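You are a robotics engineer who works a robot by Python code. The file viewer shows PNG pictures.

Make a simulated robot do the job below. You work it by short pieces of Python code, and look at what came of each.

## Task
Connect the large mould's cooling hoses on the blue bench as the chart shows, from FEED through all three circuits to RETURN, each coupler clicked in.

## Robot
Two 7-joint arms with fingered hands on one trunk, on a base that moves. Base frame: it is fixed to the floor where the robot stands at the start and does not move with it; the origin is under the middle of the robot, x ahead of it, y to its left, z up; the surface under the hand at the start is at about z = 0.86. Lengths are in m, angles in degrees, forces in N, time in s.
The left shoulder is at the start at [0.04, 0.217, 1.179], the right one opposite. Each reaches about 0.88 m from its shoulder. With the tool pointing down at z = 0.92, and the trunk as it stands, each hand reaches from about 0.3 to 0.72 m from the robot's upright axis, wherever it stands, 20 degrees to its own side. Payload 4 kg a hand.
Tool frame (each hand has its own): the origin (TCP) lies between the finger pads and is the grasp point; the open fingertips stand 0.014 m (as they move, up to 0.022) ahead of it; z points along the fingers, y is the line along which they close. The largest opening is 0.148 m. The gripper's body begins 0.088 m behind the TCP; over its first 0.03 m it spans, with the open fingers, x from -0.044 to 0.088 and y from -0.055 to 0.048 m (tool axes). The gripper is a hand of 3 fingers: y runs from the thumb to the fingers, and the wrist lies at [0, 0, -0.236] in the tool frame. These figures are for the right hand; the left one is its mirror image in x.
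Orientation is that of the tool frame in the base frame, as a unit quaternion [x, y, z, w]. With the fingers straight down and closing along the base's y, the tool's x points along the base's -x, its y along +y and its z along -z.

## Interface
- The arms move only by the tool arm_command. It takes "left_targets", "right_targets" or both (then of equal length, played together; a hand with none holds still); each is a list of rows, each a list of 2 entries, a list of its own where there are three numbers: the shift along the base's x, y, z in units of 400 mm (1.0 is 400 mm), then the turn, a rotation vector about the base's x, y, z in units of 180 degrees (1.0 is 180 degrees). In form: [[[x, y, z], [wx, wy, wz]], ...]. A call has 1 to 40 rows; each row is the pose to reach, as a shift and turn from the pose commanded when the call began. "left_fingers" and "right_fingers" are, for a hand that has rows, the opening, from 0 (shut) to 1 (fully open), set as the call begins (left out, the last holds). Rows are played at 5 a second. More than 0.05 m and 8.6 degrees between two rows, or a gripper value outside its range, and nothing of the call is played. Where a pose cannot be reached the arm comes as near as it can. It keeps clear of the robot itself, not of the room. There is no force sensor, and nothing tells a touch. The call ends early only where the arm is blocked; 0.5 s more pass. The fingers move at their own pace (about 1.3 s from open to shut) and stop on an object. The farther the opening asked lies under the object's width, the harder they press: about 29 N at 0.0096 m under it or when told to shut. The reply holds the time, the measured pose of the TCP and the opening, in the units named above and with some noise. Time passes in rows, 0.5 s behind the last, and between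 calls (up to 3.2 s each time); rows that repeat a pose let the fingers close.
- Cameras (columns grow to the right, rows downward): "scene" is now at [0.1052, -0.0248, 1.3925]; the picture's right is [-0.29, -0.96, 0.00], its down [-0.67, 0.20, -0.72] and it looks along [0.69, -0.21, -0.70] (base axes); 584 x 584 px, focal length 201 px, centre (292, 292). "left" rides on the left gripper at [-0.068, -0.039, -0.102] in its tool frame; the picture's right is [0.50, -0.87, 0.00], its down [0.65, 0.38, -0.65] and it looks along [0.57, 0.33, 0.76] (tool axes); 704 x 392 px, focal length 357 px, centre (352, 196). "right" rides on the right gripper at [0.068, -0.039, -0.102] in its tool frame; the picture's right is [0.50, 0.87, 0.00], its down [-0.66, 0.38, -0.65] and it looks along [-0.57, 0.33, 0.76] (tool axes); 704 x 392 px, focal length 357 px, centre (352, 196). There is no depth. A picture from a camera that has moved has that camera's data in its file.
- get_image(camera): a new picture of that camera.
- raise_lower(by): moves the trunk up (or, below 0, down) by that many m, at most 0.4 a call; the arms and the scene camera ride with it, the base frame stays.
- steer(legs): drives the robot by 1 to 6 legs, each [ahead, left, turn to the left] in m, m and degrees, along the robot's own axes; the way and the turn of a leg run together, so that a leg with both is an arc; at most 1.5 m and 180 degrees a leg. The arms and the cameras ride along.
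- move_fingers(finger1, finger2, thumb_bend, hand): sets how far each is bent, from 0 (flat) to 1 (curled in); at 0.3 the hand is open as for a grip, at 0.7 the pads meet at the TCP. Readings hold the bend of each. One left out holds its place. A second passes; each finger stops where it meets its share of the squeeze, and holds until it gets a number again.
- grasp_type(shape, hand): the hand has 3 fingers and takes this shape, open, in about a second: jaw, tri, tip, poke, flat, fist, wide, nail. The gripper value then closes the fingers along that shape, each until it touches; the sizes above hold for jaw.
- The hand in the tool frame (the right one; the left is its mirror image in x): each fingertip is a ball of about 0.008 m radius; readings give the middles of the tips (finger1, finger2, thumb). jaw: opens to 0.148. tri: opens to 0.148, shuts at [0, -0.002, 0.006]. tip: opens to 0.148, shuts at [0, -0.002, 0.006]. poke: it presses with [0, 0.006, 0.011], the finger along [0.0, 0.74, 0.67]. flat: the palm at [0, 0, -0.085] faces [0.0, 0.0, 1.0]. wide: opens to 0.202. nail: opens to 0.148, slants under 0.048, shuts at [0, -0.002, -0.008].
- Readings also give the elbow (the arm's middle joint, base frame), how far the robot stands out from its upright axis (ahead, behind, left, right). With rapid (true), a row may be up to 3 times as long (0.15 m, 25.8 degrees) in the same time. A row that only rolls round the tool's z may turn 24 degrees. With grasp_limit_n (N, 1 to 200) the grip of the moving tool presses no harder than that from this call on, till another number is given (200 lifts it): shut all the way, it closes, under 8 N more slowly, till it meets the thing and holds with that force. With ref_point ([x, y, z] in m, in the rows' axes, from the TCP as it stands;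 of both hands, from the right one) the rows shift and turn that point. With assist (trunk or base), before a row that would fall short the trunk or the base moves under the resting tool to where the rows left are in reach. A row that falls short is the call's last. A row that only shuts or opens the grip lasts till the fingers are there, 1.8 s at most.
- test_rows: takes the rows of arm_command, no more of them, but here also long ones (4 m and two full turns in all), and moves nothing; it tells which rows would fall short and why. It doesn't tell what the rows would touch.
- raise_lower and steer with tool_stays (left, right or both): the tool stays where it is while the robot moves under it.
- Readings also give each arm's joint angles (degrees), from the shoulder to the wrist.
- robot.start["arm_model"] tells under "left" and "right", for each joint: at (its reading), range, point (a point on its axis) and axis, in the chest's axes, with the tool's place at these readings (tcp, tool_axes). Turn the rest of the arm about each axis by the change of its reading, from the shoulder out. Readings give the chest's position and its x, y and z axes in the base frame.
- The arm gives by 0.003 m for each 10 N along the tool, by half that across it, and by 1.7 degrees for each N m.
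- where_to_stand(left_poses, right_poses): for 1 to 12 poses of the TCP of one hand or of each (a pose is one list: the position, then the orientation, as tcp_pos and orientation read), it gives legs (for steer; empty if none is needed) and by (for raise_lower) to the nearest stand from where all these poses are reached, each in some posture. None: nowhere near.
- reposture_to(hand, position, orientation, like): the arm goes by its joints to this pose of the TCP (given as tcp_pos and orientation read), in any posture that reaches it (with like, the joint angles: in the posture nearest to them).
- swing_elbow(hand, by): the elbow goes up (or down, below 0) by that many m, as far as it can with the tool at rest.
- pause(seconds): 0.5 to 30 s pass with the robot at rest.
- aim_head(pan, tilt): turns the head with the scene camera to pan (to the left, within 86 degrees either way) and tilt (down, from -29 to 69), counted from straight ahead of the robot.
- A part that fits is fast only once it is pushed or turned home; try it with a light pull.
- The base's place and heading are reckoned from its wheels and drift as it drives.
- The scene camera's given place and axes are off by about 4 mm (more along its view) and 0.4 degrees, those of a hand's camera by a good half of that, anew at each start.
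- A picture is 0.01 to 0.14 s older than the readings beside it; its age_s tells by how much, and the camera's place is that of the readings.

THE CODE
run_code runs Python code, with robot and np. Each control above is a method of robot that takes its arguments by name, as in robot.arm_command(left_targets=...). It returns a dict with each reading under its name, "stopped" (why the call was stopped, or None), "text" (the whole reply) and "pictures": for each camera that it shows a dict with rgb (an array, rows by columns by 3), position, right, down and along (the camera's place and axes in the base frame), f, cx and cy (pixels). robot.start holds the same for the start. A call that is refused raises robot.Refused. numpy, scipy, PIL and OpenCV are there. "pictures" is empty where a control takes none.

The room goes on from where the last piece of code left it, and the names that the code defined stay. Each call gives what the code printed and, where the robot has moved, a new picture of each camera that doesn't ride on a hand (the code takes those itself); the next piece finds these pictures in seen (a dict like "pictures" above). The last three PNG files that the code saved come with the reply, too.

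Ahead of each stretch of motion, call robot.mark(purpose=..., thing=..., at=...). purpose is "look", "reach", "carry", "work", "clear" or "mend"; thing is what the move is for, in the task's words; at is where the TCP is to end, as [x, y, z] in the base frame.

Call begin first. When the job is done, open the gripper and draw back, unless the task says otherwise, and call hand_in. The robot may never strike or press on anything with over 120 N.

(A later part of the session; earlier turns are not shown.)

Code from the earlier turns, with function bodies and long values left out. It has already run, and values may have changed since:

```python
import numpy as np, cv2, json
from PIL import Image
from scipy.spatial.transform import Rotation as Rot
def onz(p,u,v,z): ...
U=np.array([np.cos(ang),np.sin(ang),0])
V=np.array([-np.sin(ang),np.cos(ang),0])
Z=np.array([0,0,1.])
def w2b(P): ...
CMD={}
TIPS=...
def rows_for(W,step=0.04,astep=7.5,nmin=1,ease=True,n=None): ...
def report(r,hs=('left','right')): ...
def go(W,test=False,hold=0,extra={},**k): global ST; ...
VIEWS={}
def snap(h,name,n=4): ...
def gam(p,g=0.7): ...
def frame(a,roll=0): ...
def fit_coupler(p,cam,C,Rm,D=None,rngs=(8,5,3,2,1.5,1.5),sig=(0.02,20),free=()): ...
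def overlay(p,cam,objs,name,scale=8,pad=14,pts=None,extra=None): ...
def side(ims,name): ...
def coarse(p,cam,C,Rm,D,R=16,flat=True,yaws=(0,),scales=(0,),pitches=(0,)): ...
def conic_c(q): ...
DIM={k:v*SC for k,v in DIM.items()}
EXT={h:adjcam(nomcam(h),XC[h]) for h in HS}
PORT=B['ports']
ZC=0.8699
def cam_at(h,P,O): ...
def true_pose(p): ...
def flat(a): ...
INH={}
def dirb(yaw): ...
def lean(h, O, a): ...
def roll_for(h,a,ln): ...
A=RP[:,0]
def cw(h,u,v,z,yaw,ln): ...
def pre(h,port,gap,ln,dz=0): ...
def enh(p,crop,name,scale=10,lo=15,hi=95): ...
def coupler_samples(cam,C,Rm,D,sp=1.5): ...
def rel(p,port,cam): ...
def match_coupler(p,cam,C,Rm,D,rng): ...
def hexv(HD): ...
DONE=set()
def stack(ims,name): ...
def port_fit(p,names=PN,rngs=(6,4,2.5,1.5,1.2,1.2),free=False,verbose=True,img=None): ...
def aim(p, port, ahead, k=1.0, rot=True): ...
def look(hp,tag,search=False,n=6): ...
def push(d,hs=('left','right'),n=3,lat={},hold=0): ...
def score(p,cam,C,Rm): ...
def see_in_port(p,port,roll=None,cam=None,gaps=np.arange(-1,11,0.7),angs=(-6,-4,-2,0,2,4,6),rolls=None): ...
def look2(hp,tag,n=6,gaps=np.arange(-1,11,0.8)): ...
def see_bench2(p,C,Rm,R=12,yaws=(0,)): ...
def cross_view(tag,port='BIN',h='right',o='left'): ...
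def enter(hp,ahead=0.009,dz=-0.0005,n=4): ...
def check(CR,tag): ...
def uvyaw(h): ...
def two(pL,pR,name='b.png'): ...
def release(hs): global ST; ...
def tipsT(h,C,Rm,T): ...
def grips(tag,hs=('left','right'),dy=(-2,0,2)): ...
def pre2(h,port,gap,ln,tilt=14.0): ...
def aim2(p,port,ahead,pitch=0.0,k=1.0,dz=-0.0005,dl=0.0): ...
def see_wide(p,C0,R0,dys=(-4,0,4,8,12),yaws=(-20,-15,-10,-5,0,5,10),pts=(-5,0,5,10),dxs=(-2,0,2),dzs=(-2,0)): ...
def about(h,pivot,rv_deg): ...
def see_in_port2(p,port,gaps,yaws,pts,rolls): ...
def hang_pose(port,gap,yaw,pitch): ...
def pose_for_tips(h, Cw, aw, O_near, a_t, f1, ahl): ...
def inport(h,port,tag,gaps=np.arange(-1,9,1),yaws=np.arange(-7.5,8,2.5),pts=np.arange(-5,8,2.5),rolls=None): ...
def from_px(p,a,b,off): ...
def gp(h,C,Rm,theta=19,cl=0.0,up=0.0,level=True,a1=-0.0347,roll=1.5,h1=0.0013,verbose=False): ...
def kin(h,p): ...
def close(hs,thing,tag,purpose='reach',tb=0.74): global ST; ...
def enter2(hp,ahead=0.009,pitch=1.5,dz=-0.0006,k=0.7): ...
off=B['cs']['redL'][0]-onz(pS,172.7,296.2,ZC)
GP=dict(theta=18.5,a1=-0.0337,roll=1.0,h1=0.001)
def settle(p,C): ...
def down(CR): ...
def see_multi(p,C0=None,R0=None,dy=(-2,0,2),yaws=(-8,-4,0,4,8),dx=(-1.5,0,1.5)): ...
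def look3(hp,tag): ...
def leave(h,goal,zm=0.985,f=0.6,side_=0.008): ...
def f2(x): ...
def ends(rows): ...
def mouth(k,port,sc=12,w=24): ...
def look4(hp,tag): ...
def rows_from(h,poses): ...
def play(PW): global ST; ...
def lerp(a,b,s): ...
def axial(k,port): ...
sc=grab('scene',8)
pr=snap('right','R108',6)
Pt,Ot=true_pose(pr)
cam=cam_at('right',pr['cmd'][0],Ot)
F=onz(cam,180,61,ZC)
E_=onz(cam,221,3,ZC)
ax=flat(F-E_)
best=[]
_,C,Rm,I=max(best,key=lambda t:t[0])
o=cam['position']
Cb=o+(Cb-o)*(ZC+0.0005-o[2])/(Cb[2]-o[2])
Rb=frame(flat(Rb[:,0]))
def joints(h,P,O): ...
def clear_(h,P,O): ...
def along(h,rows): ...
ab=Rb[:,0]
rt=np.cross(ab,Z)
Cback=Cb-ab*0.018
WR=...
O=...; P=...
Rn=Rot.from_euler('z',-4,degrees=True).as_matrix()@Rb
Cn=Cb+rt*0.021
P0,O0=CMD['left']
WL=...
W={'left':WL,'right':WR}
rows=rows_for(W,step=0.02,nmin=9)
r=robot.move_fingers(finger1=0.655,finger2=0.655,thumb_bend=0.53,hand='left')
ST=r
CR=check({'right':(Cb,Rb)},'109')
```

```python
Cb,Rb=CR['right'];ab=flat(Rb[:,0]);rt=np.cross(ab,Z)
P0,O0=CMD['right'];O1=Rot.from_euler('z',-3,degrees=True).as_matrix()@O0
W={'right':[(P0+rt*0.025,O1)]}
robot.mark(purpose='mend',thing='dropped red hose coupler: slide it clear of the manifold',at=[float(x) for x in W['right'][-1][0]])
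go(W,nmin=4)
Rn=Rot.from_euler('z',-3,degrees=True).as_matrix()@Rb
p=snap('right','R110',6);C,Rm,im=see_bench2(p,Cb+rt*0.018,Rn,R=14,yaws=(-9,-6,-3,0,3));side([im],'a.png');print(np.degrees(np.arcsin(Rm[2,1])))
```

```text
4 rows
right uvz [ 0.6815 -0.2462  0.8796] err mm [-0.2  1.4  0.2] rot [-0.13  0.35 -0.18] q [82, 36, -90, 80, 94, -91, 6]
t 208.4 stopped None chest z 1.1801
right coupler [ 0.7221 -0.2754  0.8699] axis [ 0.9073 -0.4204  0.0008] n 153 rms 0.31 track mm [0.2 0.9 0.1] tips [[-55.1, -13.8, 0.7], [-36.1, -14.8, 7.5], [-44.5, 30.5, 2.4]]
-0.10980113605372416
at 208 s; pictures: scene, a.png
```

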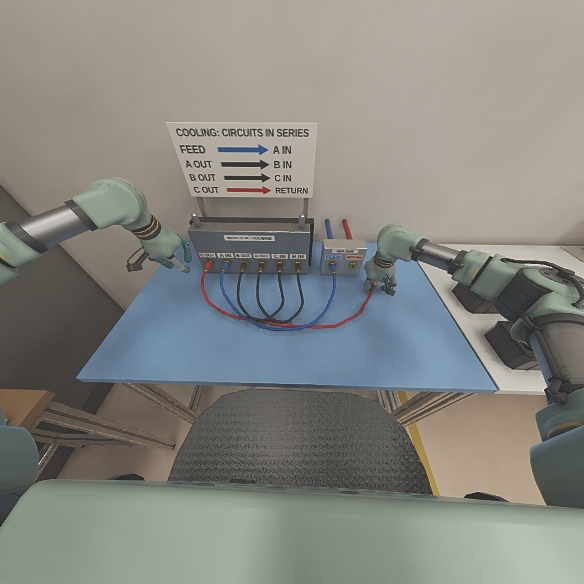

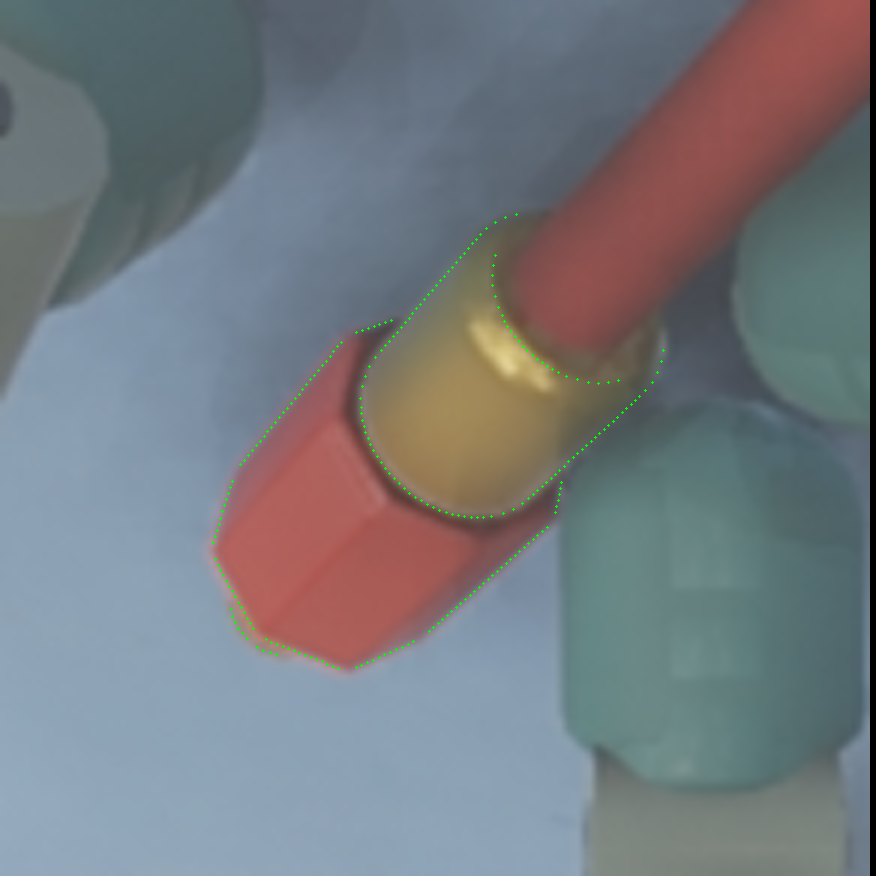

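```python
Cb,Rb=C,Rm;ab=flat(Rb[:,0])
WR=[gp('right',Cb-ab*0.014,Rb,cl=0.003,up=0.0,**GP),gp('right',Cb-ab*0.005,Rb,cl=0.003,up=-0.0007,**GP),gp('right',Cb,Rb,cl=0.0005,up=-0.0011,**GP)]
W={'right':WR};rows=rows_for(W,nmin=5)
print([clear_('right',P,O)[0] for P,O in along('right',rows)],w2b(WR[-1][0]))
robot.mark(purpose='reach',thing='red hose coupler',at=[float(x) for x in WR[-1][0]])
go(W,nmin=5)
CR=check({'right':(Cb,Rb)},'111')
for k in ('L99','R99','L88','R88'):
    q=VIEWS[k];print(k,w2b(q['cmd'][0]),q['st'][q['cam']+'_fingertips'])
print(ST['right_fingertips'])
```

```text
[np.float64(20.6), np.float64(17.8), np.float64(14.1), np.float64(14.0), np.float64(16.6)] [ 0.7006 -0.2529  0.8778]
5 rows
right uvz [ 0.7002 -0.2532  0.8784] err mm [-0.4 -0.3  0.6] rot [-0.15  0.22 -0.09] q [82, 34, -89, 73, 94, -90, 4]
t 209.8 stopped None chest z 1.1801
right coupler [ 0.7228 -0.2762  0.8695] axis [ 0.9035 -0.4286  0.0058] n 176 rms 0.28 track mm [-0.1  0.   0.2] tips [[-36.6, -17.4, -0.3], [-17.5, -17.7, 6.4], [-27.8, 27.3, 1.3]]
L99 [0.62   0.4296 0.8778] [[-0.0086, 0.0096, 0.0073], [0.0096, 0.0111, 0.0073], [0.0003, -0.0139, 0.0078]]
R99 [ 0.6251 -0.3968  0.8788] [[0.0093, 0.0074, 0.0067], [-0.0103, 0.0094, 0.0081], [0.0, -0.0156, 0.0102]]
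L88 [0.4946 0.2494 0.8786] [[-0.0073, 0.0075, 0.0071], [0.0109, 0.0096, 0.0074], [0.0004, -0.0159, 0.0097]]
R88 [ 0.508  -0.4037  0.8786] [[0.0093, 0.0106, 0.0075], [-0.0111, 0.0121, 0.007], [-0.0006, -0.0144, 0.0084]]
[[0.009, 0.0057, 0.0064], [-0.0112, 0.0061, 0.0059], [-0.0001, -0.0389, 0.0069]]
at 210 s; pictures: scene, a.png
```

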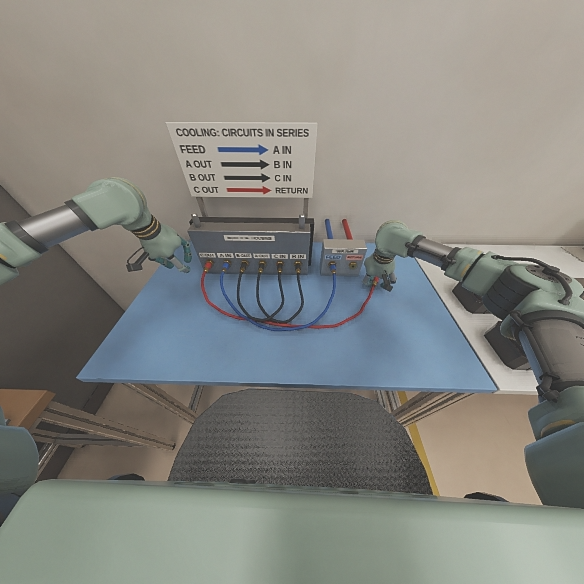

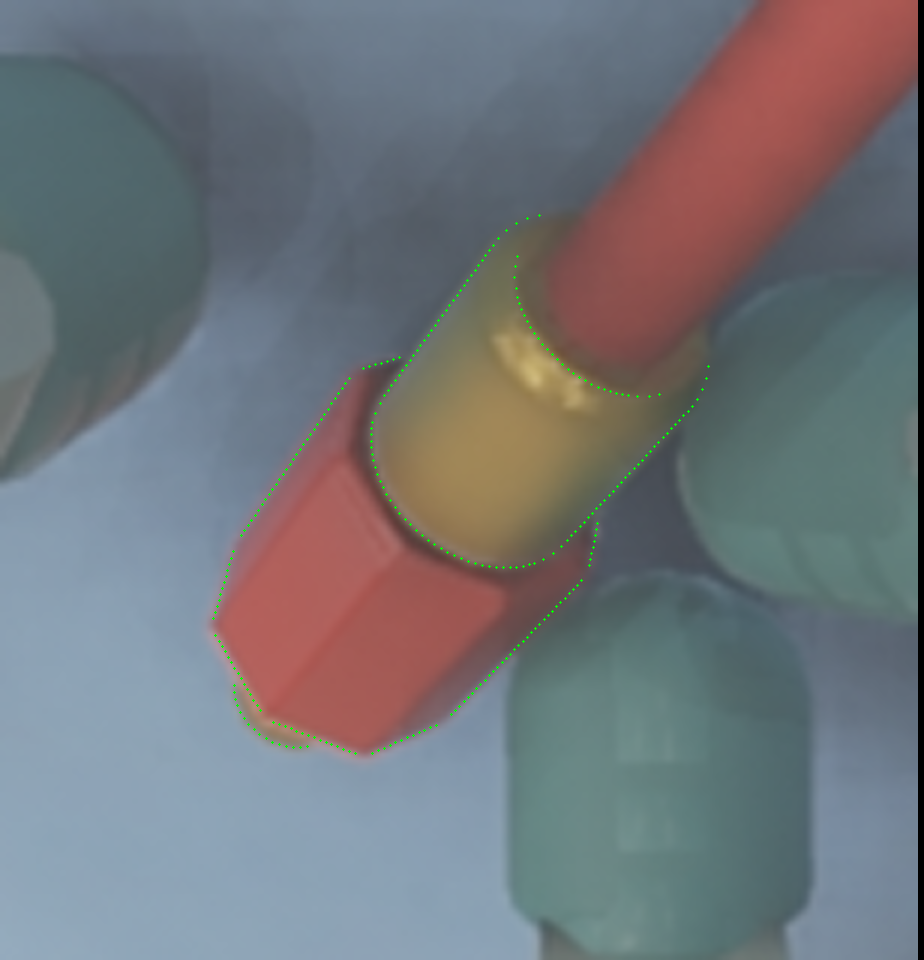

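```python
robot.mark(purpose='reach',thing='red hose coupler',at=[float(x) for x in CMD['right'][0]])
r=robot.move_fingers(thumb_bend=0.74,hand='right');ST=r;print(r['right_bend'],r['right_fingertips']);report(r,['right'])
def refit(p,C0,R0,dys=(-1.5,0,1.5,3),yws=(-4,0,4),sig=(0.0015,[8,4,4]),top=3):
    h=p['cam'];cam=EXT[h];c=[]
    for y in dys:
        for yw in yws:
            Rm=Rot.from_euler('Z',yw,degrees=True).as_matrix()@R0;C=C0-0.03*R0[:,0]+np.array([0,y,0])*1e-3+0.03*Rm[:,0]
            C,Rm,D,I=fit_coupler(p,cam,C,Rm,rngs=(3,2,1.5,1.5),sig=sig);c.append((score(p,cam,C,Rm)-I['rms']+I['n']/100,C,Rm,I))
    c.sort(key=lambda t:-t[0])
    for s_,C,Rm,I in c[:top]: print('  ',round(s_,2),(C*1e3).round(1),Rm[:,0].round(3),I['n'],round(I['rms'],2))
    INH[h]=p['inh']=c[0][1:3];print('   tips',tipsT(h,*INH[h],p['st'][h+'_fingertips']))
    return overlay(p,cam,[(*INH[h],DIM)],None,6,pad=35)
p=snap('right','R112',8);print(INH['right'][0]*1e3);side([refit(p,*INH['right'],dys=(2,4,6,8))],'a.png')
```

```text
[0.66, 0.66, 0.69] [[0.0087, 0.0106, 0.0078], [-0.0098, 0.0113, 0.0074], [0.0002, -0.0131, 0.0074]]
right uvz [ 0.7006 -0.2526  0.8808] err mm [-0.   0.3  3. ] rot [-0.03  0.1  -0.17] q [82, 34, -89, 73, 94, -90, 4]
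t 211.1 stopped None chest z 1.1804
[-25.9715 -11.6734  17.1356]
   3.14 [-25.5  -2.3  17.8] [-0.946  0.073  0.317] 68 0.42
   3.0 [-24.9  -2.6  17.1] [-0.943  0.063  0.326] 64 0.55
   2.98 [-25.1  -2.6  17.2] [-0.943  0.079  0.324] 59 0.48
   tips [[-34.5, -15.5, -1.0], [-17.1, -14.8, 5.2], [-28.3, 8.8, 1.5]]
at 211 s; pictures: scene, a.png
```

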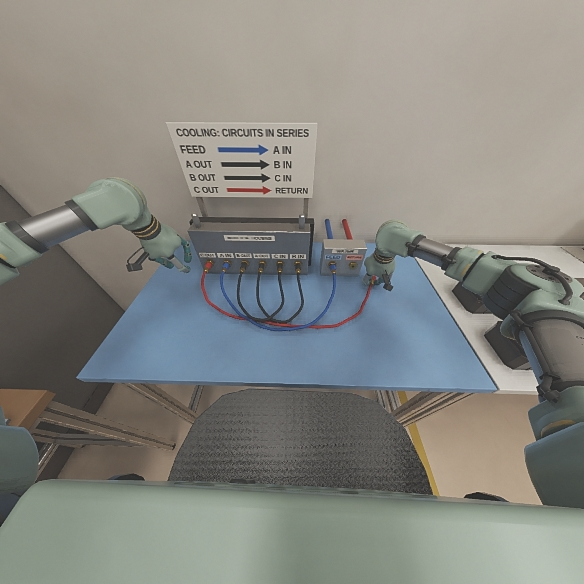

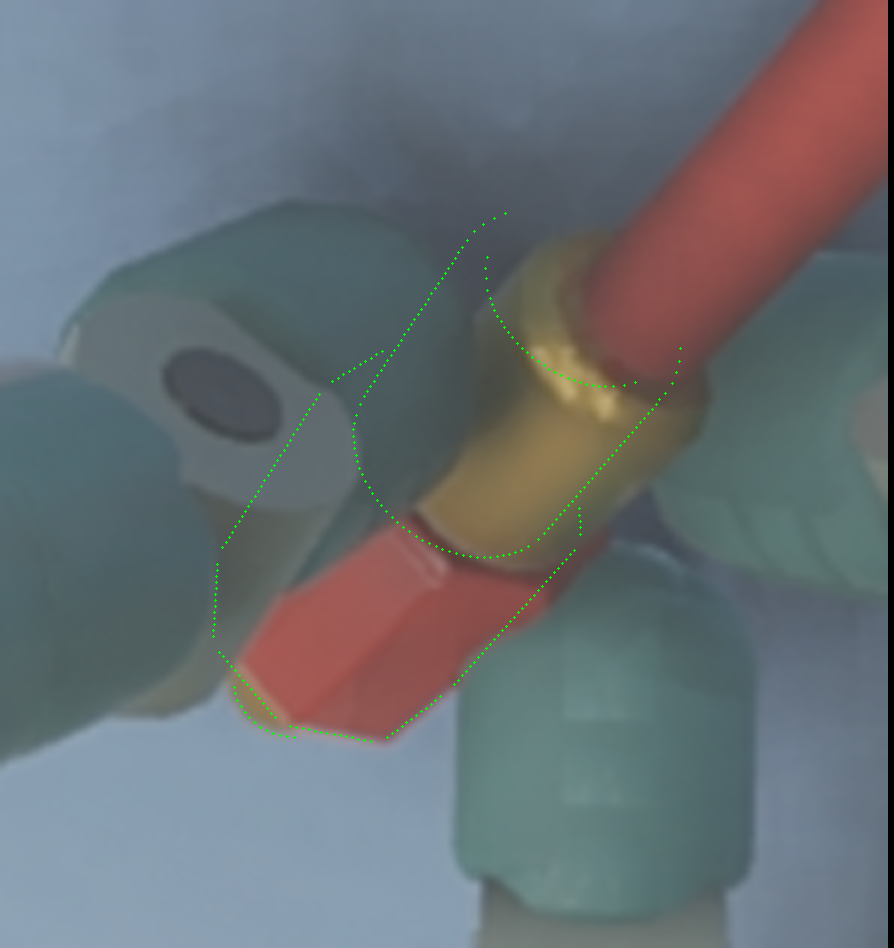

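```python
C0,R0=INH['right'];im=refit(p,C0,R0,dys=(2,3.5,5),yws=(-4,0,4,8,12))
for k in ('L99','R99','L88','R88','R112'):
    q=VIEWS[k];h=q['cam'];print(k,(w2b(np.array(q['st'][h+'_tcp_pos'])-q['cmd'][0])*1e3).round(1),(q['inh'][0]*1e3).round(1) if 'inh' in q else None,q['inh'][1][:,0].round(3) if 'inh' in q else None)
side([im],'a.png')
side([cv2.resize(gam(VIEWS[k])['rgb'][95:225,280:410].astype(np.uint8),None,fx=4.5,fy=4.5,interpolation=cv2.INTER_CUBIC) for k in ('R88','R99','R112')],'b.png')
```

```text
3.68 [-25.3  -2.   17.9] [-0.95  -0.018  0.312] 93 0.33
   3.66 [-25.7  -1.9  18.3] [-0.95 -0.02  0.31] 93 0.33
   3.64 [-25.2  -2.2  17.7] [-0.949 -0.018  0.314] 98 0.41
   tips [[-35.7, -12.0, -1.1], [-18.3, -13.0, 5.1], [-27.3, 11.5, 2.1]]
L99 [ 0.9 -1.9  1.1] [24.2 -2.6 16.8] [0.947 0.014 0.32 ]
R99 [-0.8 -0.8  1. ] [-29.    1.9  18.2] [-0.991  0.044  0.128]
L88 [ 1.8 -1.1  1.9] [34.1 -0.7 29.9] [0.969 0.074 0.236]
R88 [-0.5  0.4  0.2] [-23.8  -0.5  16.9] [-0.949  0.039  0.314]
R112 [-0.   0.3  3. ] [-25.3  -2.   17.9] [-0.95  -0.018  0.312]
at 211 s; pictures: a.png, b.png
```

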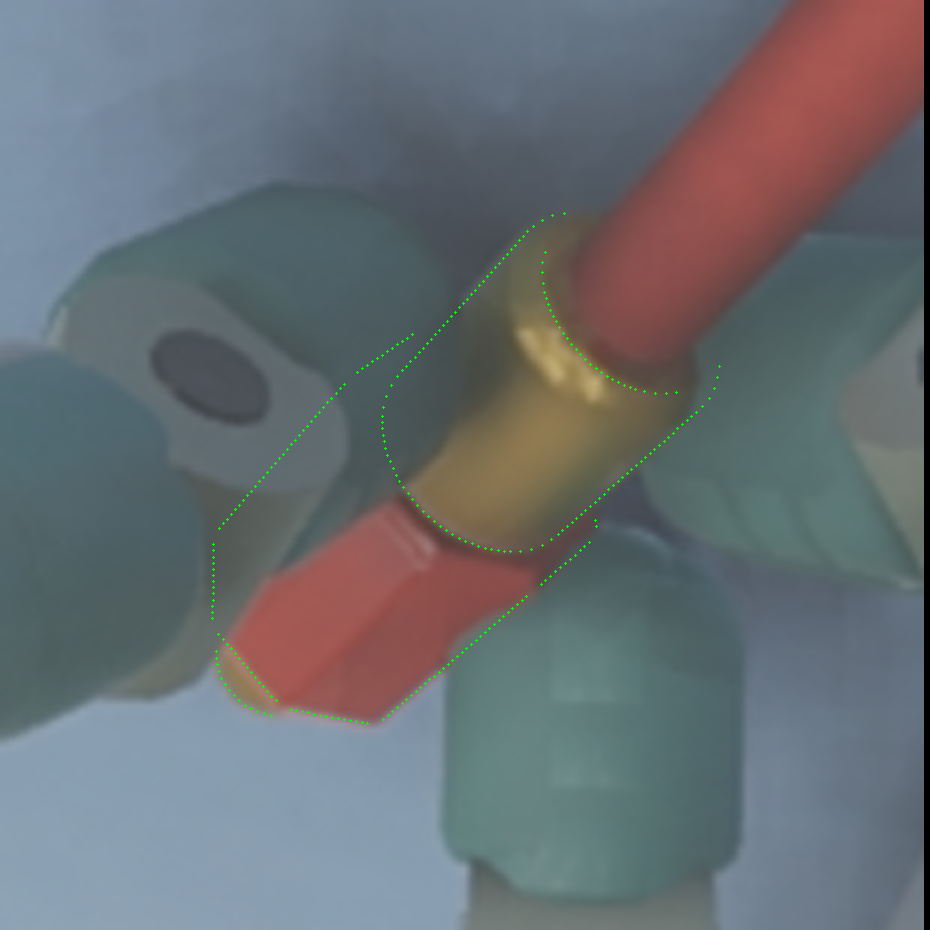

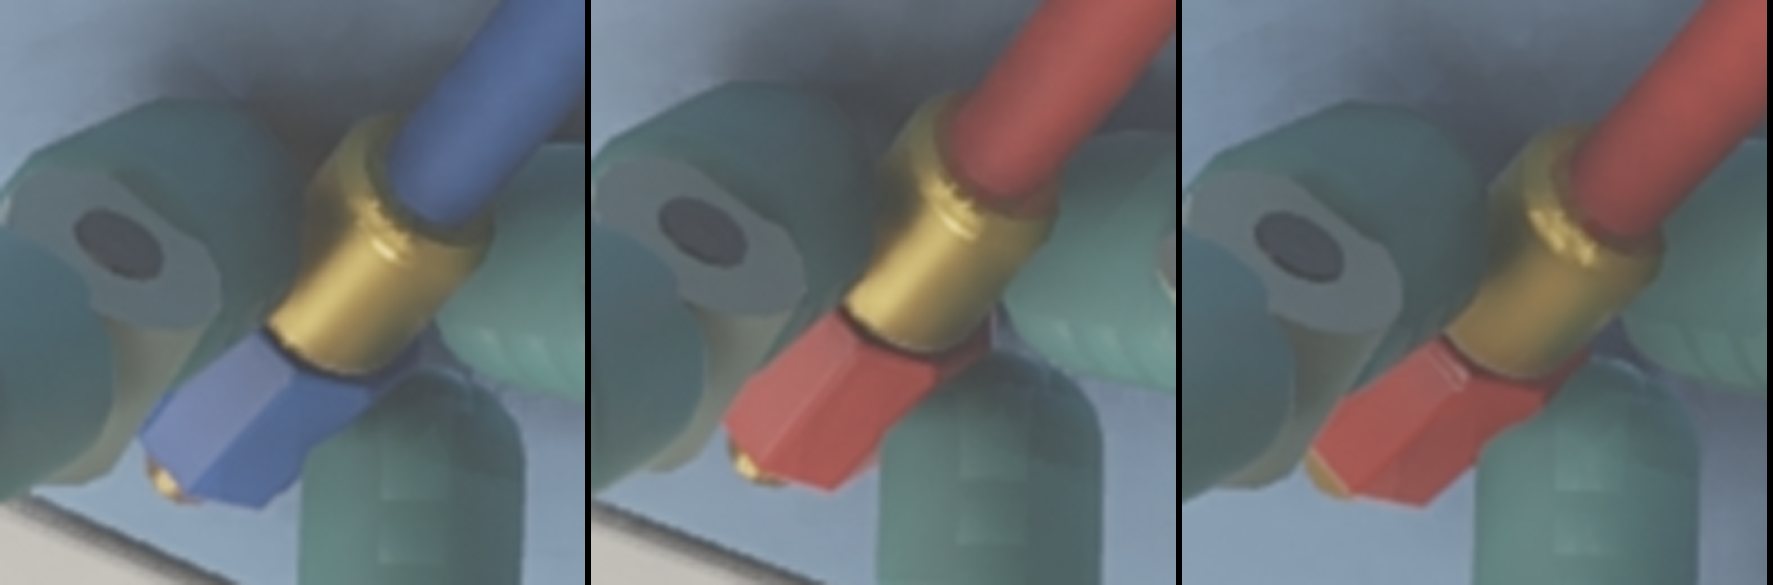

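```python
WR=[cw('right',.716,-.272,.890,-25,0.5),cw('right',.704,-.245,.912,-16,1.5),cw('right',.702,-.203,.921,-5,2.5),pre2('right','RET',0.007,3,tilt=19)]
W={'right':WR};rows=rows_for(W,step=0.018,nmin=8)
C,Rm=INH['right']
for P,O in along('right',rows): print(w2b(P+O@(C+Rm[:,0]*DIM['nose'])).round(3),clear_('right',P,O))
t=robot.test_rows(**rows)['text'];print(t[:30])
if 'every row is in reach' in t and min(min(clear_('right',P,O)) for P,O in along('right',rows))>5:
    robot.mark(purpose='carry',thing='red hose coupler to RETURN',at=[float(x) for x in WR[-1][0]])
    go(W,step=0.018,nmin=8)
    ps=look4({'right':'RET'},'113')
```

```text
[ 0.729 -0.276  0.882] (np.float64(22.1), np.float64(43.9))
[ 0.724 -0.275  0.896] (np.float64(24.5), np.float64(47.7))
[ 0.718 -0.261  0.907] (np.float64(21.5), np.float64(41.8))
[ 0.714 -0.243  0.914] (np.float64(22.7), np.float64(34.6))
[ 0.713 -0.225  0.919] (np.float64(25.8), np.float64(29.7))
[ 0.713 -0.207  0.921] (np.float64(27.5), np.float64(26.9))
[ 0.717 -0.191  0.921] (np.float64(25.7), np.float64(23.8))
[ 0.723 -0.177  0.92 ] (np.float64(21.2), np.float64(21.0))
every row is in reach
right fi
8 rows
right uvz [ 0.6818 -0.1758  0.9299] err mm [0.2 0.4 1.1] rot [-0.05  0.23 -0.07] q [84, 34, -84, 83, 100, -92, -14]
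t 213.4 stopped None chest z 1.1804
right cam shift [-0.01  0.31  0.24 -0.   -0.06  0.03 -0.01 -0.03 -0.01  0.  ] {'FEED': (0, 30, 0.19), 'RET': (21, 54, 0.08)}
   3.73 [-24.8  -2.8  18.8] 90 0.36 right RET nose tip (ahead,left,up) mm [-6.47 -0.81 -0.71] yaw -0.2 pitch -0.7 | tcp-cmd [ 0.7 -0.   0.7]
   3.73 [-25.2  -2.6  19.3] 90 0.35 right RET nose tip (ahead,left,up) mm [-6.03 -0.64 -0.98] yaw -0.2 pitch -0.6 | tcp-cmd [ 0.7 -0.   0.7]
   3.75 [-25.2  -2.5  19.3] 90 0.33 right RET nose tip (ahead,left,up) mm [-5.99 -0.45 -0.93] yaw 0.0 pitch -0.5 | tcp-cmd [ 0.7 -0.   0.7]
   3.76 [-25.2  -2.4  19.3] 90 0.32 right RET nose tip (ahead,left,up) mm [-5.95 -0.4  -0.95] yaw 0.0 pitch -0.4 | tcp-cmd [ 0.7 -0.   0.7]
    tool-frame tips [[-36.0, -12.5, -0.4], [-18.7, -13.8, 5.9], [-27.4, 11.8, 2.6]]
at 213 s; pictures: scene, a.png, b.png
```

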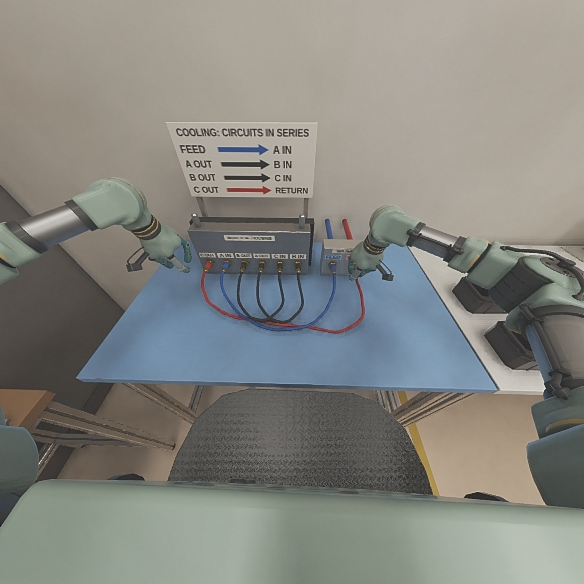

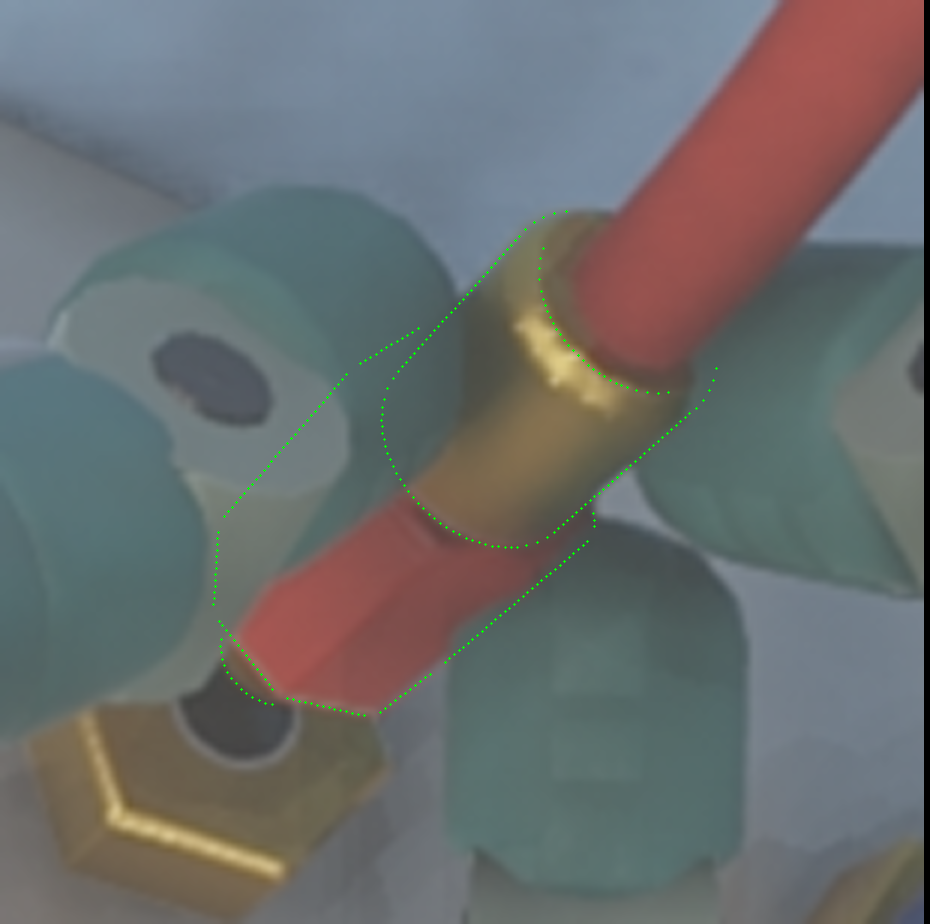

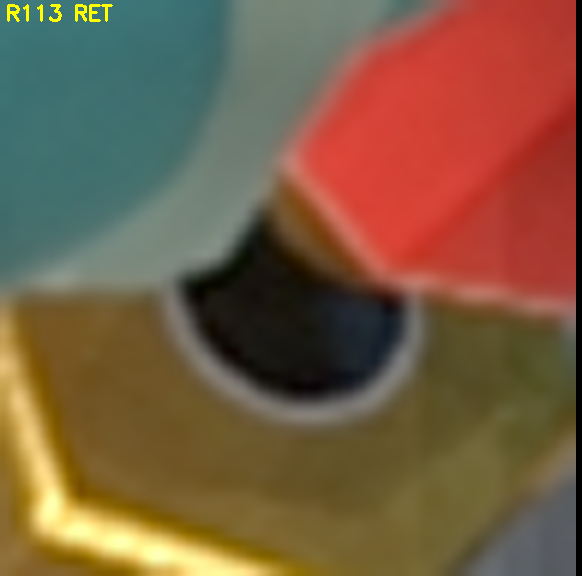

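```python
P,O=aim2(ps['right'],'RET',0.0035,pitch=0.0,k=0.7,dz=0.0002,dl=0.0)
print((w2b(P-CMD['right'][0])*1e3).round(1),'tilt',np.degrees(np.arcsin(O[:,2]@A)).round(1))
poses=[(P-A*d,O) for d in (0.0078,0.0060,0.0045,0.003,0.0015,0)]
robot.mark(purpose='work',thing='red hose coupler into RETURN',at=[float(x) for x in P])
play({'right':poses})
im=inport('right','RET','114',gaps=np.arange(6,13,1));side([im,mouth('R114','RET')],'a.png');print(axial('R114','RET'))
```

```text
right RET nose tip (ahead,left,up) mm [-5.95 -0.4  -0.95] yaw 0.0 pitch -0.4 | tcp-cmd [ 0.7 -0.   0.7]
[9.6 0.5 1. ] tilt 19.4
right uvz [ 0.6898 -0.1756  0.93  ] err mm [-1.4  0.2  0.2] rot [-0.22  0.06  0.14] q [84, 33, -84, 81, 99, -91, -15]
t 214.9 stopped None chest z 1.1804
right RET front [-8.09 -0.22  0.23] axis at mouth [-0.23  0.45] yaw -0.1 pitch 1.6 roll -9.0 score 3.09 rms 0.22 73
right RET front [-8.16 -0.24  0.26] axis at mouth [-0.26  0.48] yaw -0.1 pitch 1.5 roll -8.9 score 3.09 rms 0.25 76
right RET front [-7.99 -0.18  0.18] axis at mouth [-0.2   0.41] yaw -0.1 pitch 1.6 roll -9.2 score 3.09 rms 0.23 75
   in hand [-26.1  -2.3  19.7] tips [[-36.9, -11.0, 0.6], [-19.5, -13.5, 6.5], [-28.2, 12.1, 3.5]] tcp-cmd [-0.9 -0.5  0.5]
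[-7.66 -0.06 -0.04]
at 215 s; pictures: scene, a.png
```

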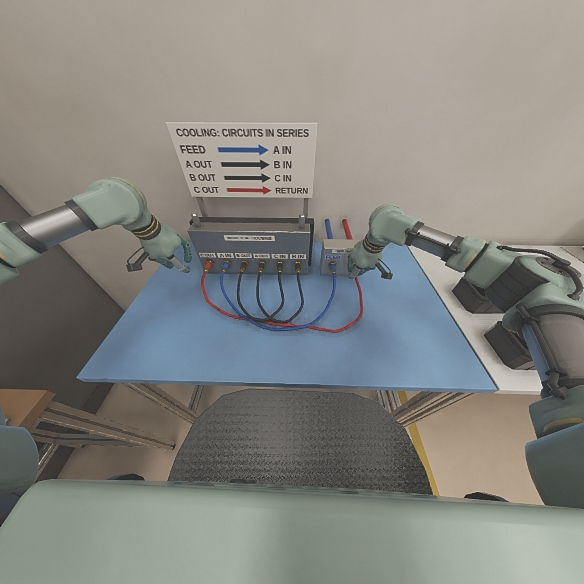

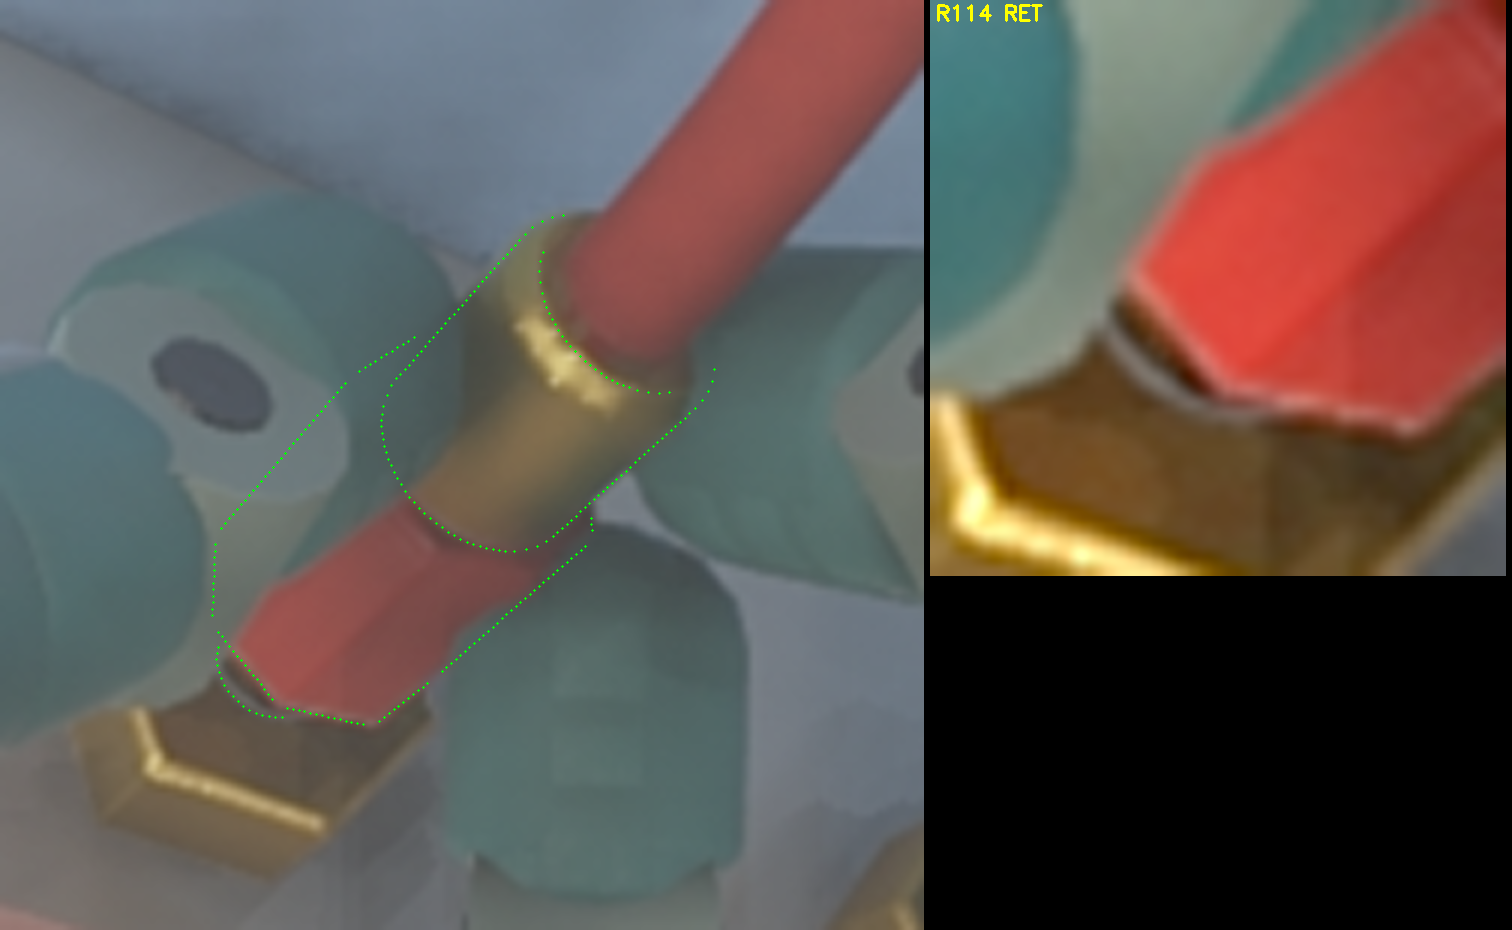

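```python
robot.mark(purpose='work',thing='red hose coupler: click into RETURN',at=[float(x) for x in CMD['right'][0]+A*0.0155])
push(0.0155,['right'],n=6,lat={'right':(0,0.5)})
im=inport('right','RET','115',gaps=np.arange(-2,8,1));side([im,mouth('R115','RET'),],'a.png');print(axial('R115','RET'))
```

```text
6 rows
right uvz [ 0.7009 -0.1779  0.9303] err mm [-5.8 -2.2 -0. ] rot [-0.25  0.52 -0.09] q [84, 31, -84, 76, 99, -91, -18]
t 216.5 stopped None chest z 1.1809
right RET front [1.7  0.08 0.01] axis at mouth [ 0.09 -0.02] yaw -0.2 pitch 1.1 roll -11.4 score 3.18 rms 0.25 83
right RET front [1.73 0.06 0.02] axis at mouth [ 0.07 -0.01] yaw -0.3 pitch 1.2 roll -11.9 score 3.2 rms 0.24 83
right RET front [1.71 0.1  0.  ] axis at mouth [ 0.1  -0.03] yaw -0.2 pitch 1.1 roll -11.1 score 3.2 rms 0.26 84
   in hand [-25.2  -1.6  18.8] tips [[-37.5, -11.4, -0.1], [-18.2, -13.9, 6.4], [-27.5, 11.1, 4.0]] tcp-cmd [-5.4 -0.7 -0.5]
[1.65 0.07 0.04]
at 216 s; pictures: scene, a.png
```

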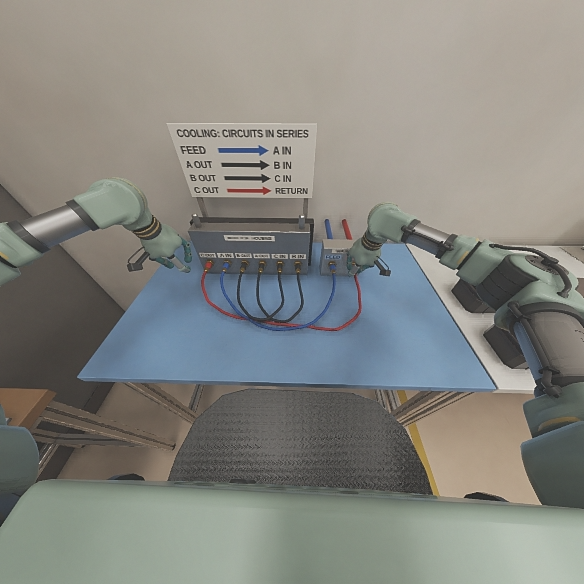

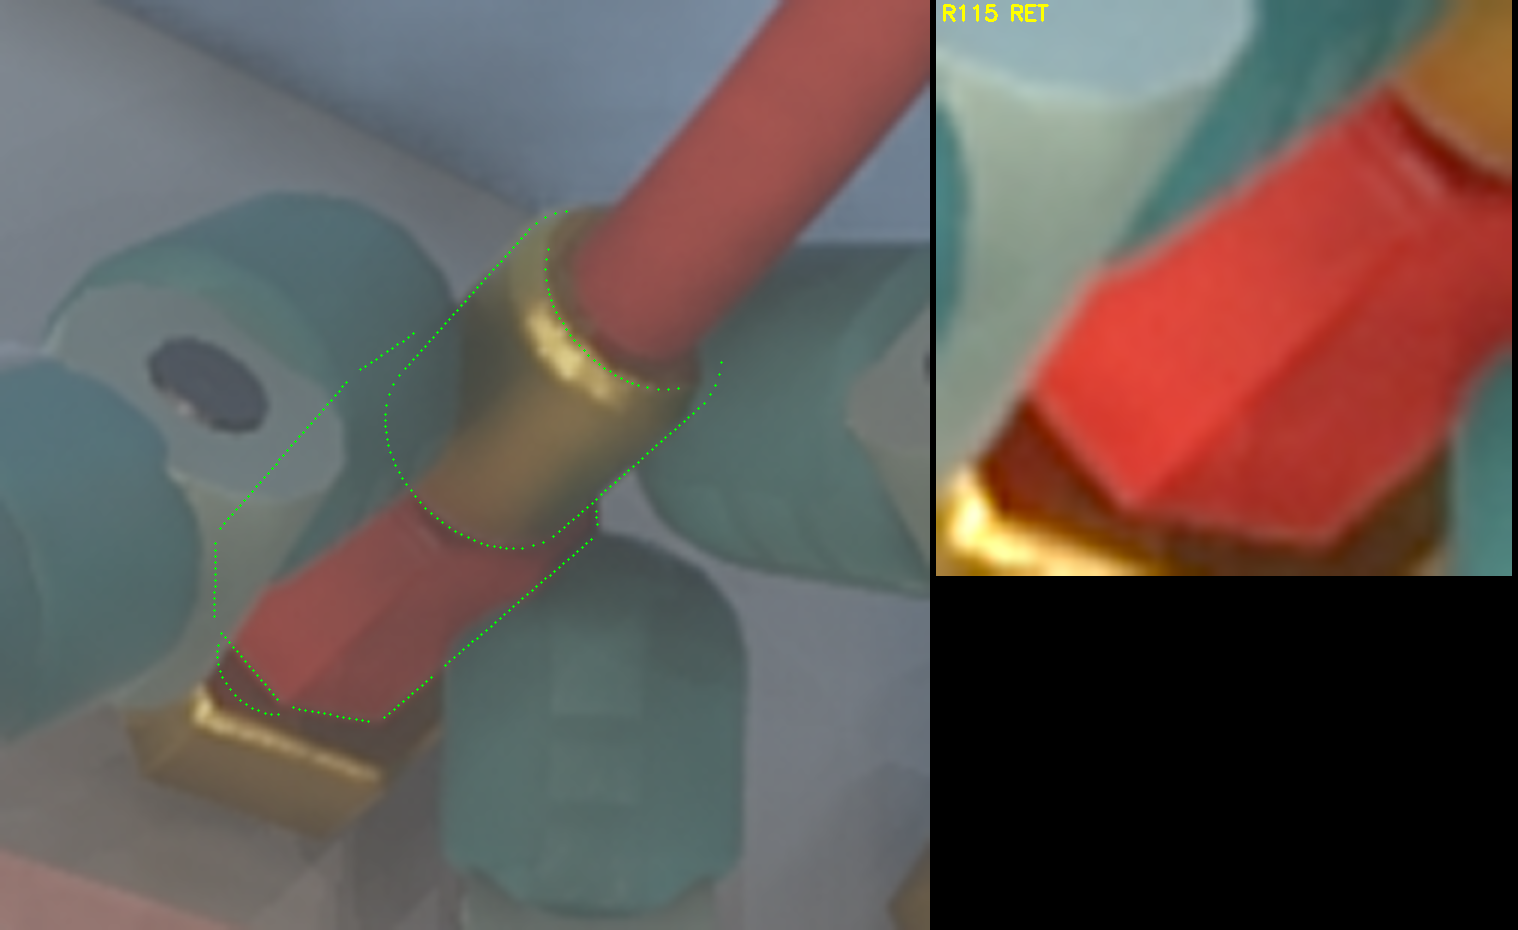

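```python
robot.mark(purpose='work',thing='red hose coupler in RETURN: light pull',at=[float(x) for x in CMD['right'][0]-A*0.0105])
push(-0.0105,['right'],n=3,lat={'right':(-0.4,0)})
im=inport('right','RET','116',gaps=np.arange(-2,8,1));side([im,mouth('R116','RET')],'a.png');print(axial('R116','RET'))
print(ST['right_bend'],ST['right_fingertips'])
```

```text
3 rows
right uvz [ 0.6991 -0.1759  0.931 ] err mm [2.9 0.2 0.7] rot [-0.28 -0.31  0.1 ] q [84, 32, -84, 79, 98, -91, -16]
t 217.5 stopped None chest z 1.1808
right RET front [ 1.78  0.3  -0.29] axis at mouth [ 0.26 -0.24] yaw 1.3 pitch -1.7 roll -9.4 score 3.2 rms 0.28 77
right RET front [ 1.98  0.4  -0.41] axis at mouth [ 0.35 -0.35] yaw 1.3 pitch -1.6 roll -9.5 score 3.22 rms 0.24 74
right RET front [ 1.79  0.28 -0.28] axis at mouth [ 0.24 -0.23] yaw 1.3 pitch -1.7 roll -10.7 score 3.3 rms 0.3 79
   in hand [-26.4  -1.8  20. ] tips [[-37.0, -12.7, -0.3], [-18.9, -13.1, 6.9], [-29.5, 10.3, 2.9]] tcp-cmd [ 3.5  0.  -0.4]
[1.28 0.09 0.05]
[0.67, 0.66, 0.69] [[0.0082, 0.0107, 0.0069], [-0.0112, 0.0112, 0.0067], [0.0, -0.0122, 0.0066]]
at 218 s; pictures: scene, a.png
```

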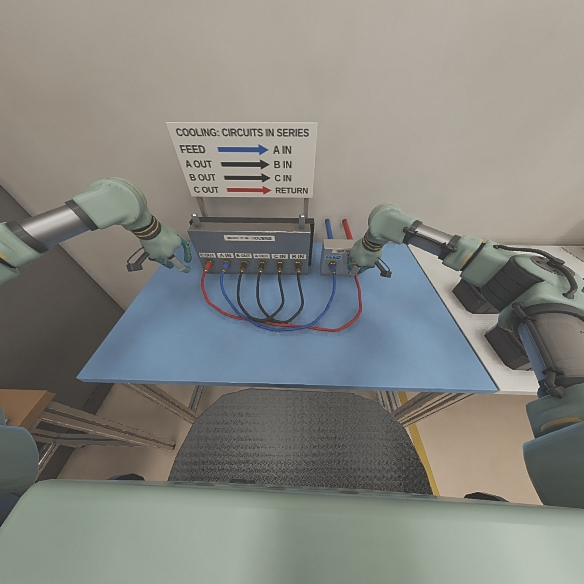

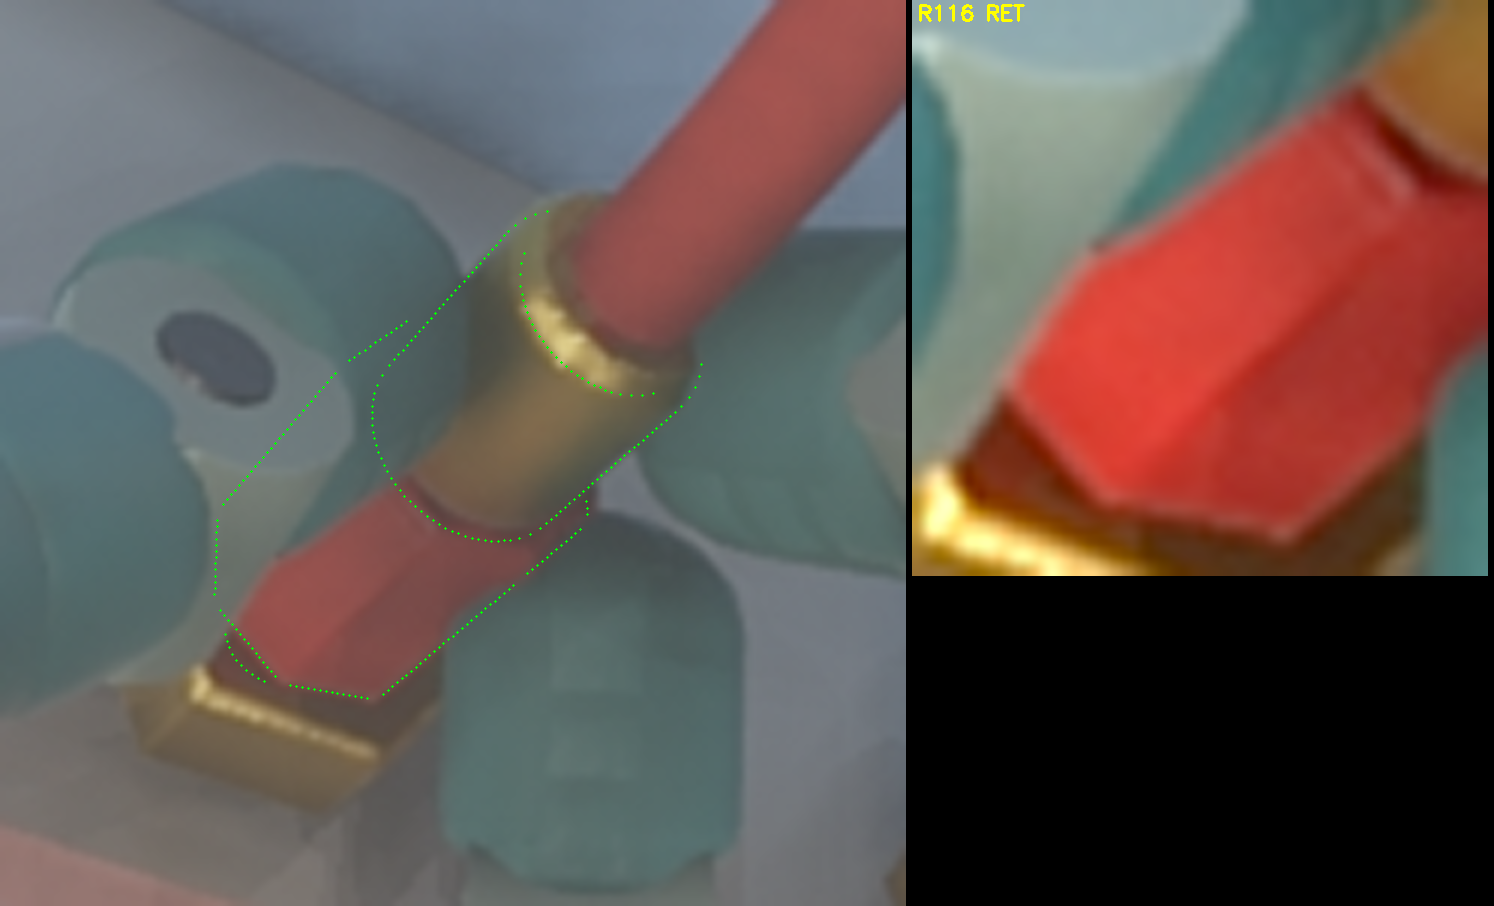

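```python
DONE.add('RET')
P0,O0=CMD['right']
WR=[(P0+V*0.004+Z*0.007-U*0.002,O0),(P0+V*0.003+Z*0.028-U*0.010,O0),(P0+Z*0.055-U*0.035-V*0.008,O0),(P0+Z*0.072-U*0.065-V*0.025,O0)]
rows=rows_for({'right':WR},step=0.02,nmin=8);print(robot.test_rows(**rows)['text'][:30],min(min(clear_('right',P,O)) for P,O in along('right',rows)))
robot.mark(purpose='clear',thing='red hose coupler in RETURN',at=[float(x) for x in WR[-1][0]])
r=robot.move_fingers(finger1=0.655,finger2=0.655,thumb_bend=0.53,hand='right');ST=r;print(r['right_bend'],r['right_fingertips']);report(r,['right'])
go({'right':WR},step=0.02,nmin=8)
pr=snap('right','R117',6);pl=snap('left','L117',6)
W={'left':[(CMD['left'][0]-U*0.06+V*0.035+Z*0.03,CMD['left'][1])],'right':[(CMD['right'][0]-U*0.07-V*0.05+Z*0.033,CMD['right'][1])]}
rows=rows_for(W,step=0.025,nmin=6);print(robot.test_rows(**rows)['text'][:200])
Image.fromarray(np.concatenate([cv2.resize(gam(q)['rgb'].astype(np.uint8),None,fx=2,fy=2,interpolation=cv2.INTER_CUBIC) for q in (pl,pr)],0)).save('a.png')
```

```text
every row is in reach
right fi 9.2
[0.66, 0.63, 0.52] [[0.0111, 0.0121, 0.0061], [-0.0198, 0.0067, 0.0058], [-0.0001, -0.0431, 0.0069]]
right uvz [ 0.6969 -0.1723  0.9309] err mm [0.7 3.9 0.6] rot [ 0.02 -0.14  0.29] q [84, 32, -84, 80, 99, -91, -16]
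t 218.9 stopped None chest z 1.1811
8 rows
right uvz [ 0.6314 -0.2003  1.0012] err mm [ 0.2  0.8 -1.1] rot [-0.09 -0.04  0.15] q [92, 42, -85, 98, 108, -99, -5]
t 221.0 stopped None chest z 1.1805
every row is in reach
left fingertips at the last pose, as now bent (base frame): [[0.644, 0.235, 1.025], [0.67, 0.231, 1.036], [0.667, 0.28, 1.027]]
right fingertips at the last pose, as now bent (ba
at 221 s; pictures: scene, a.png
```

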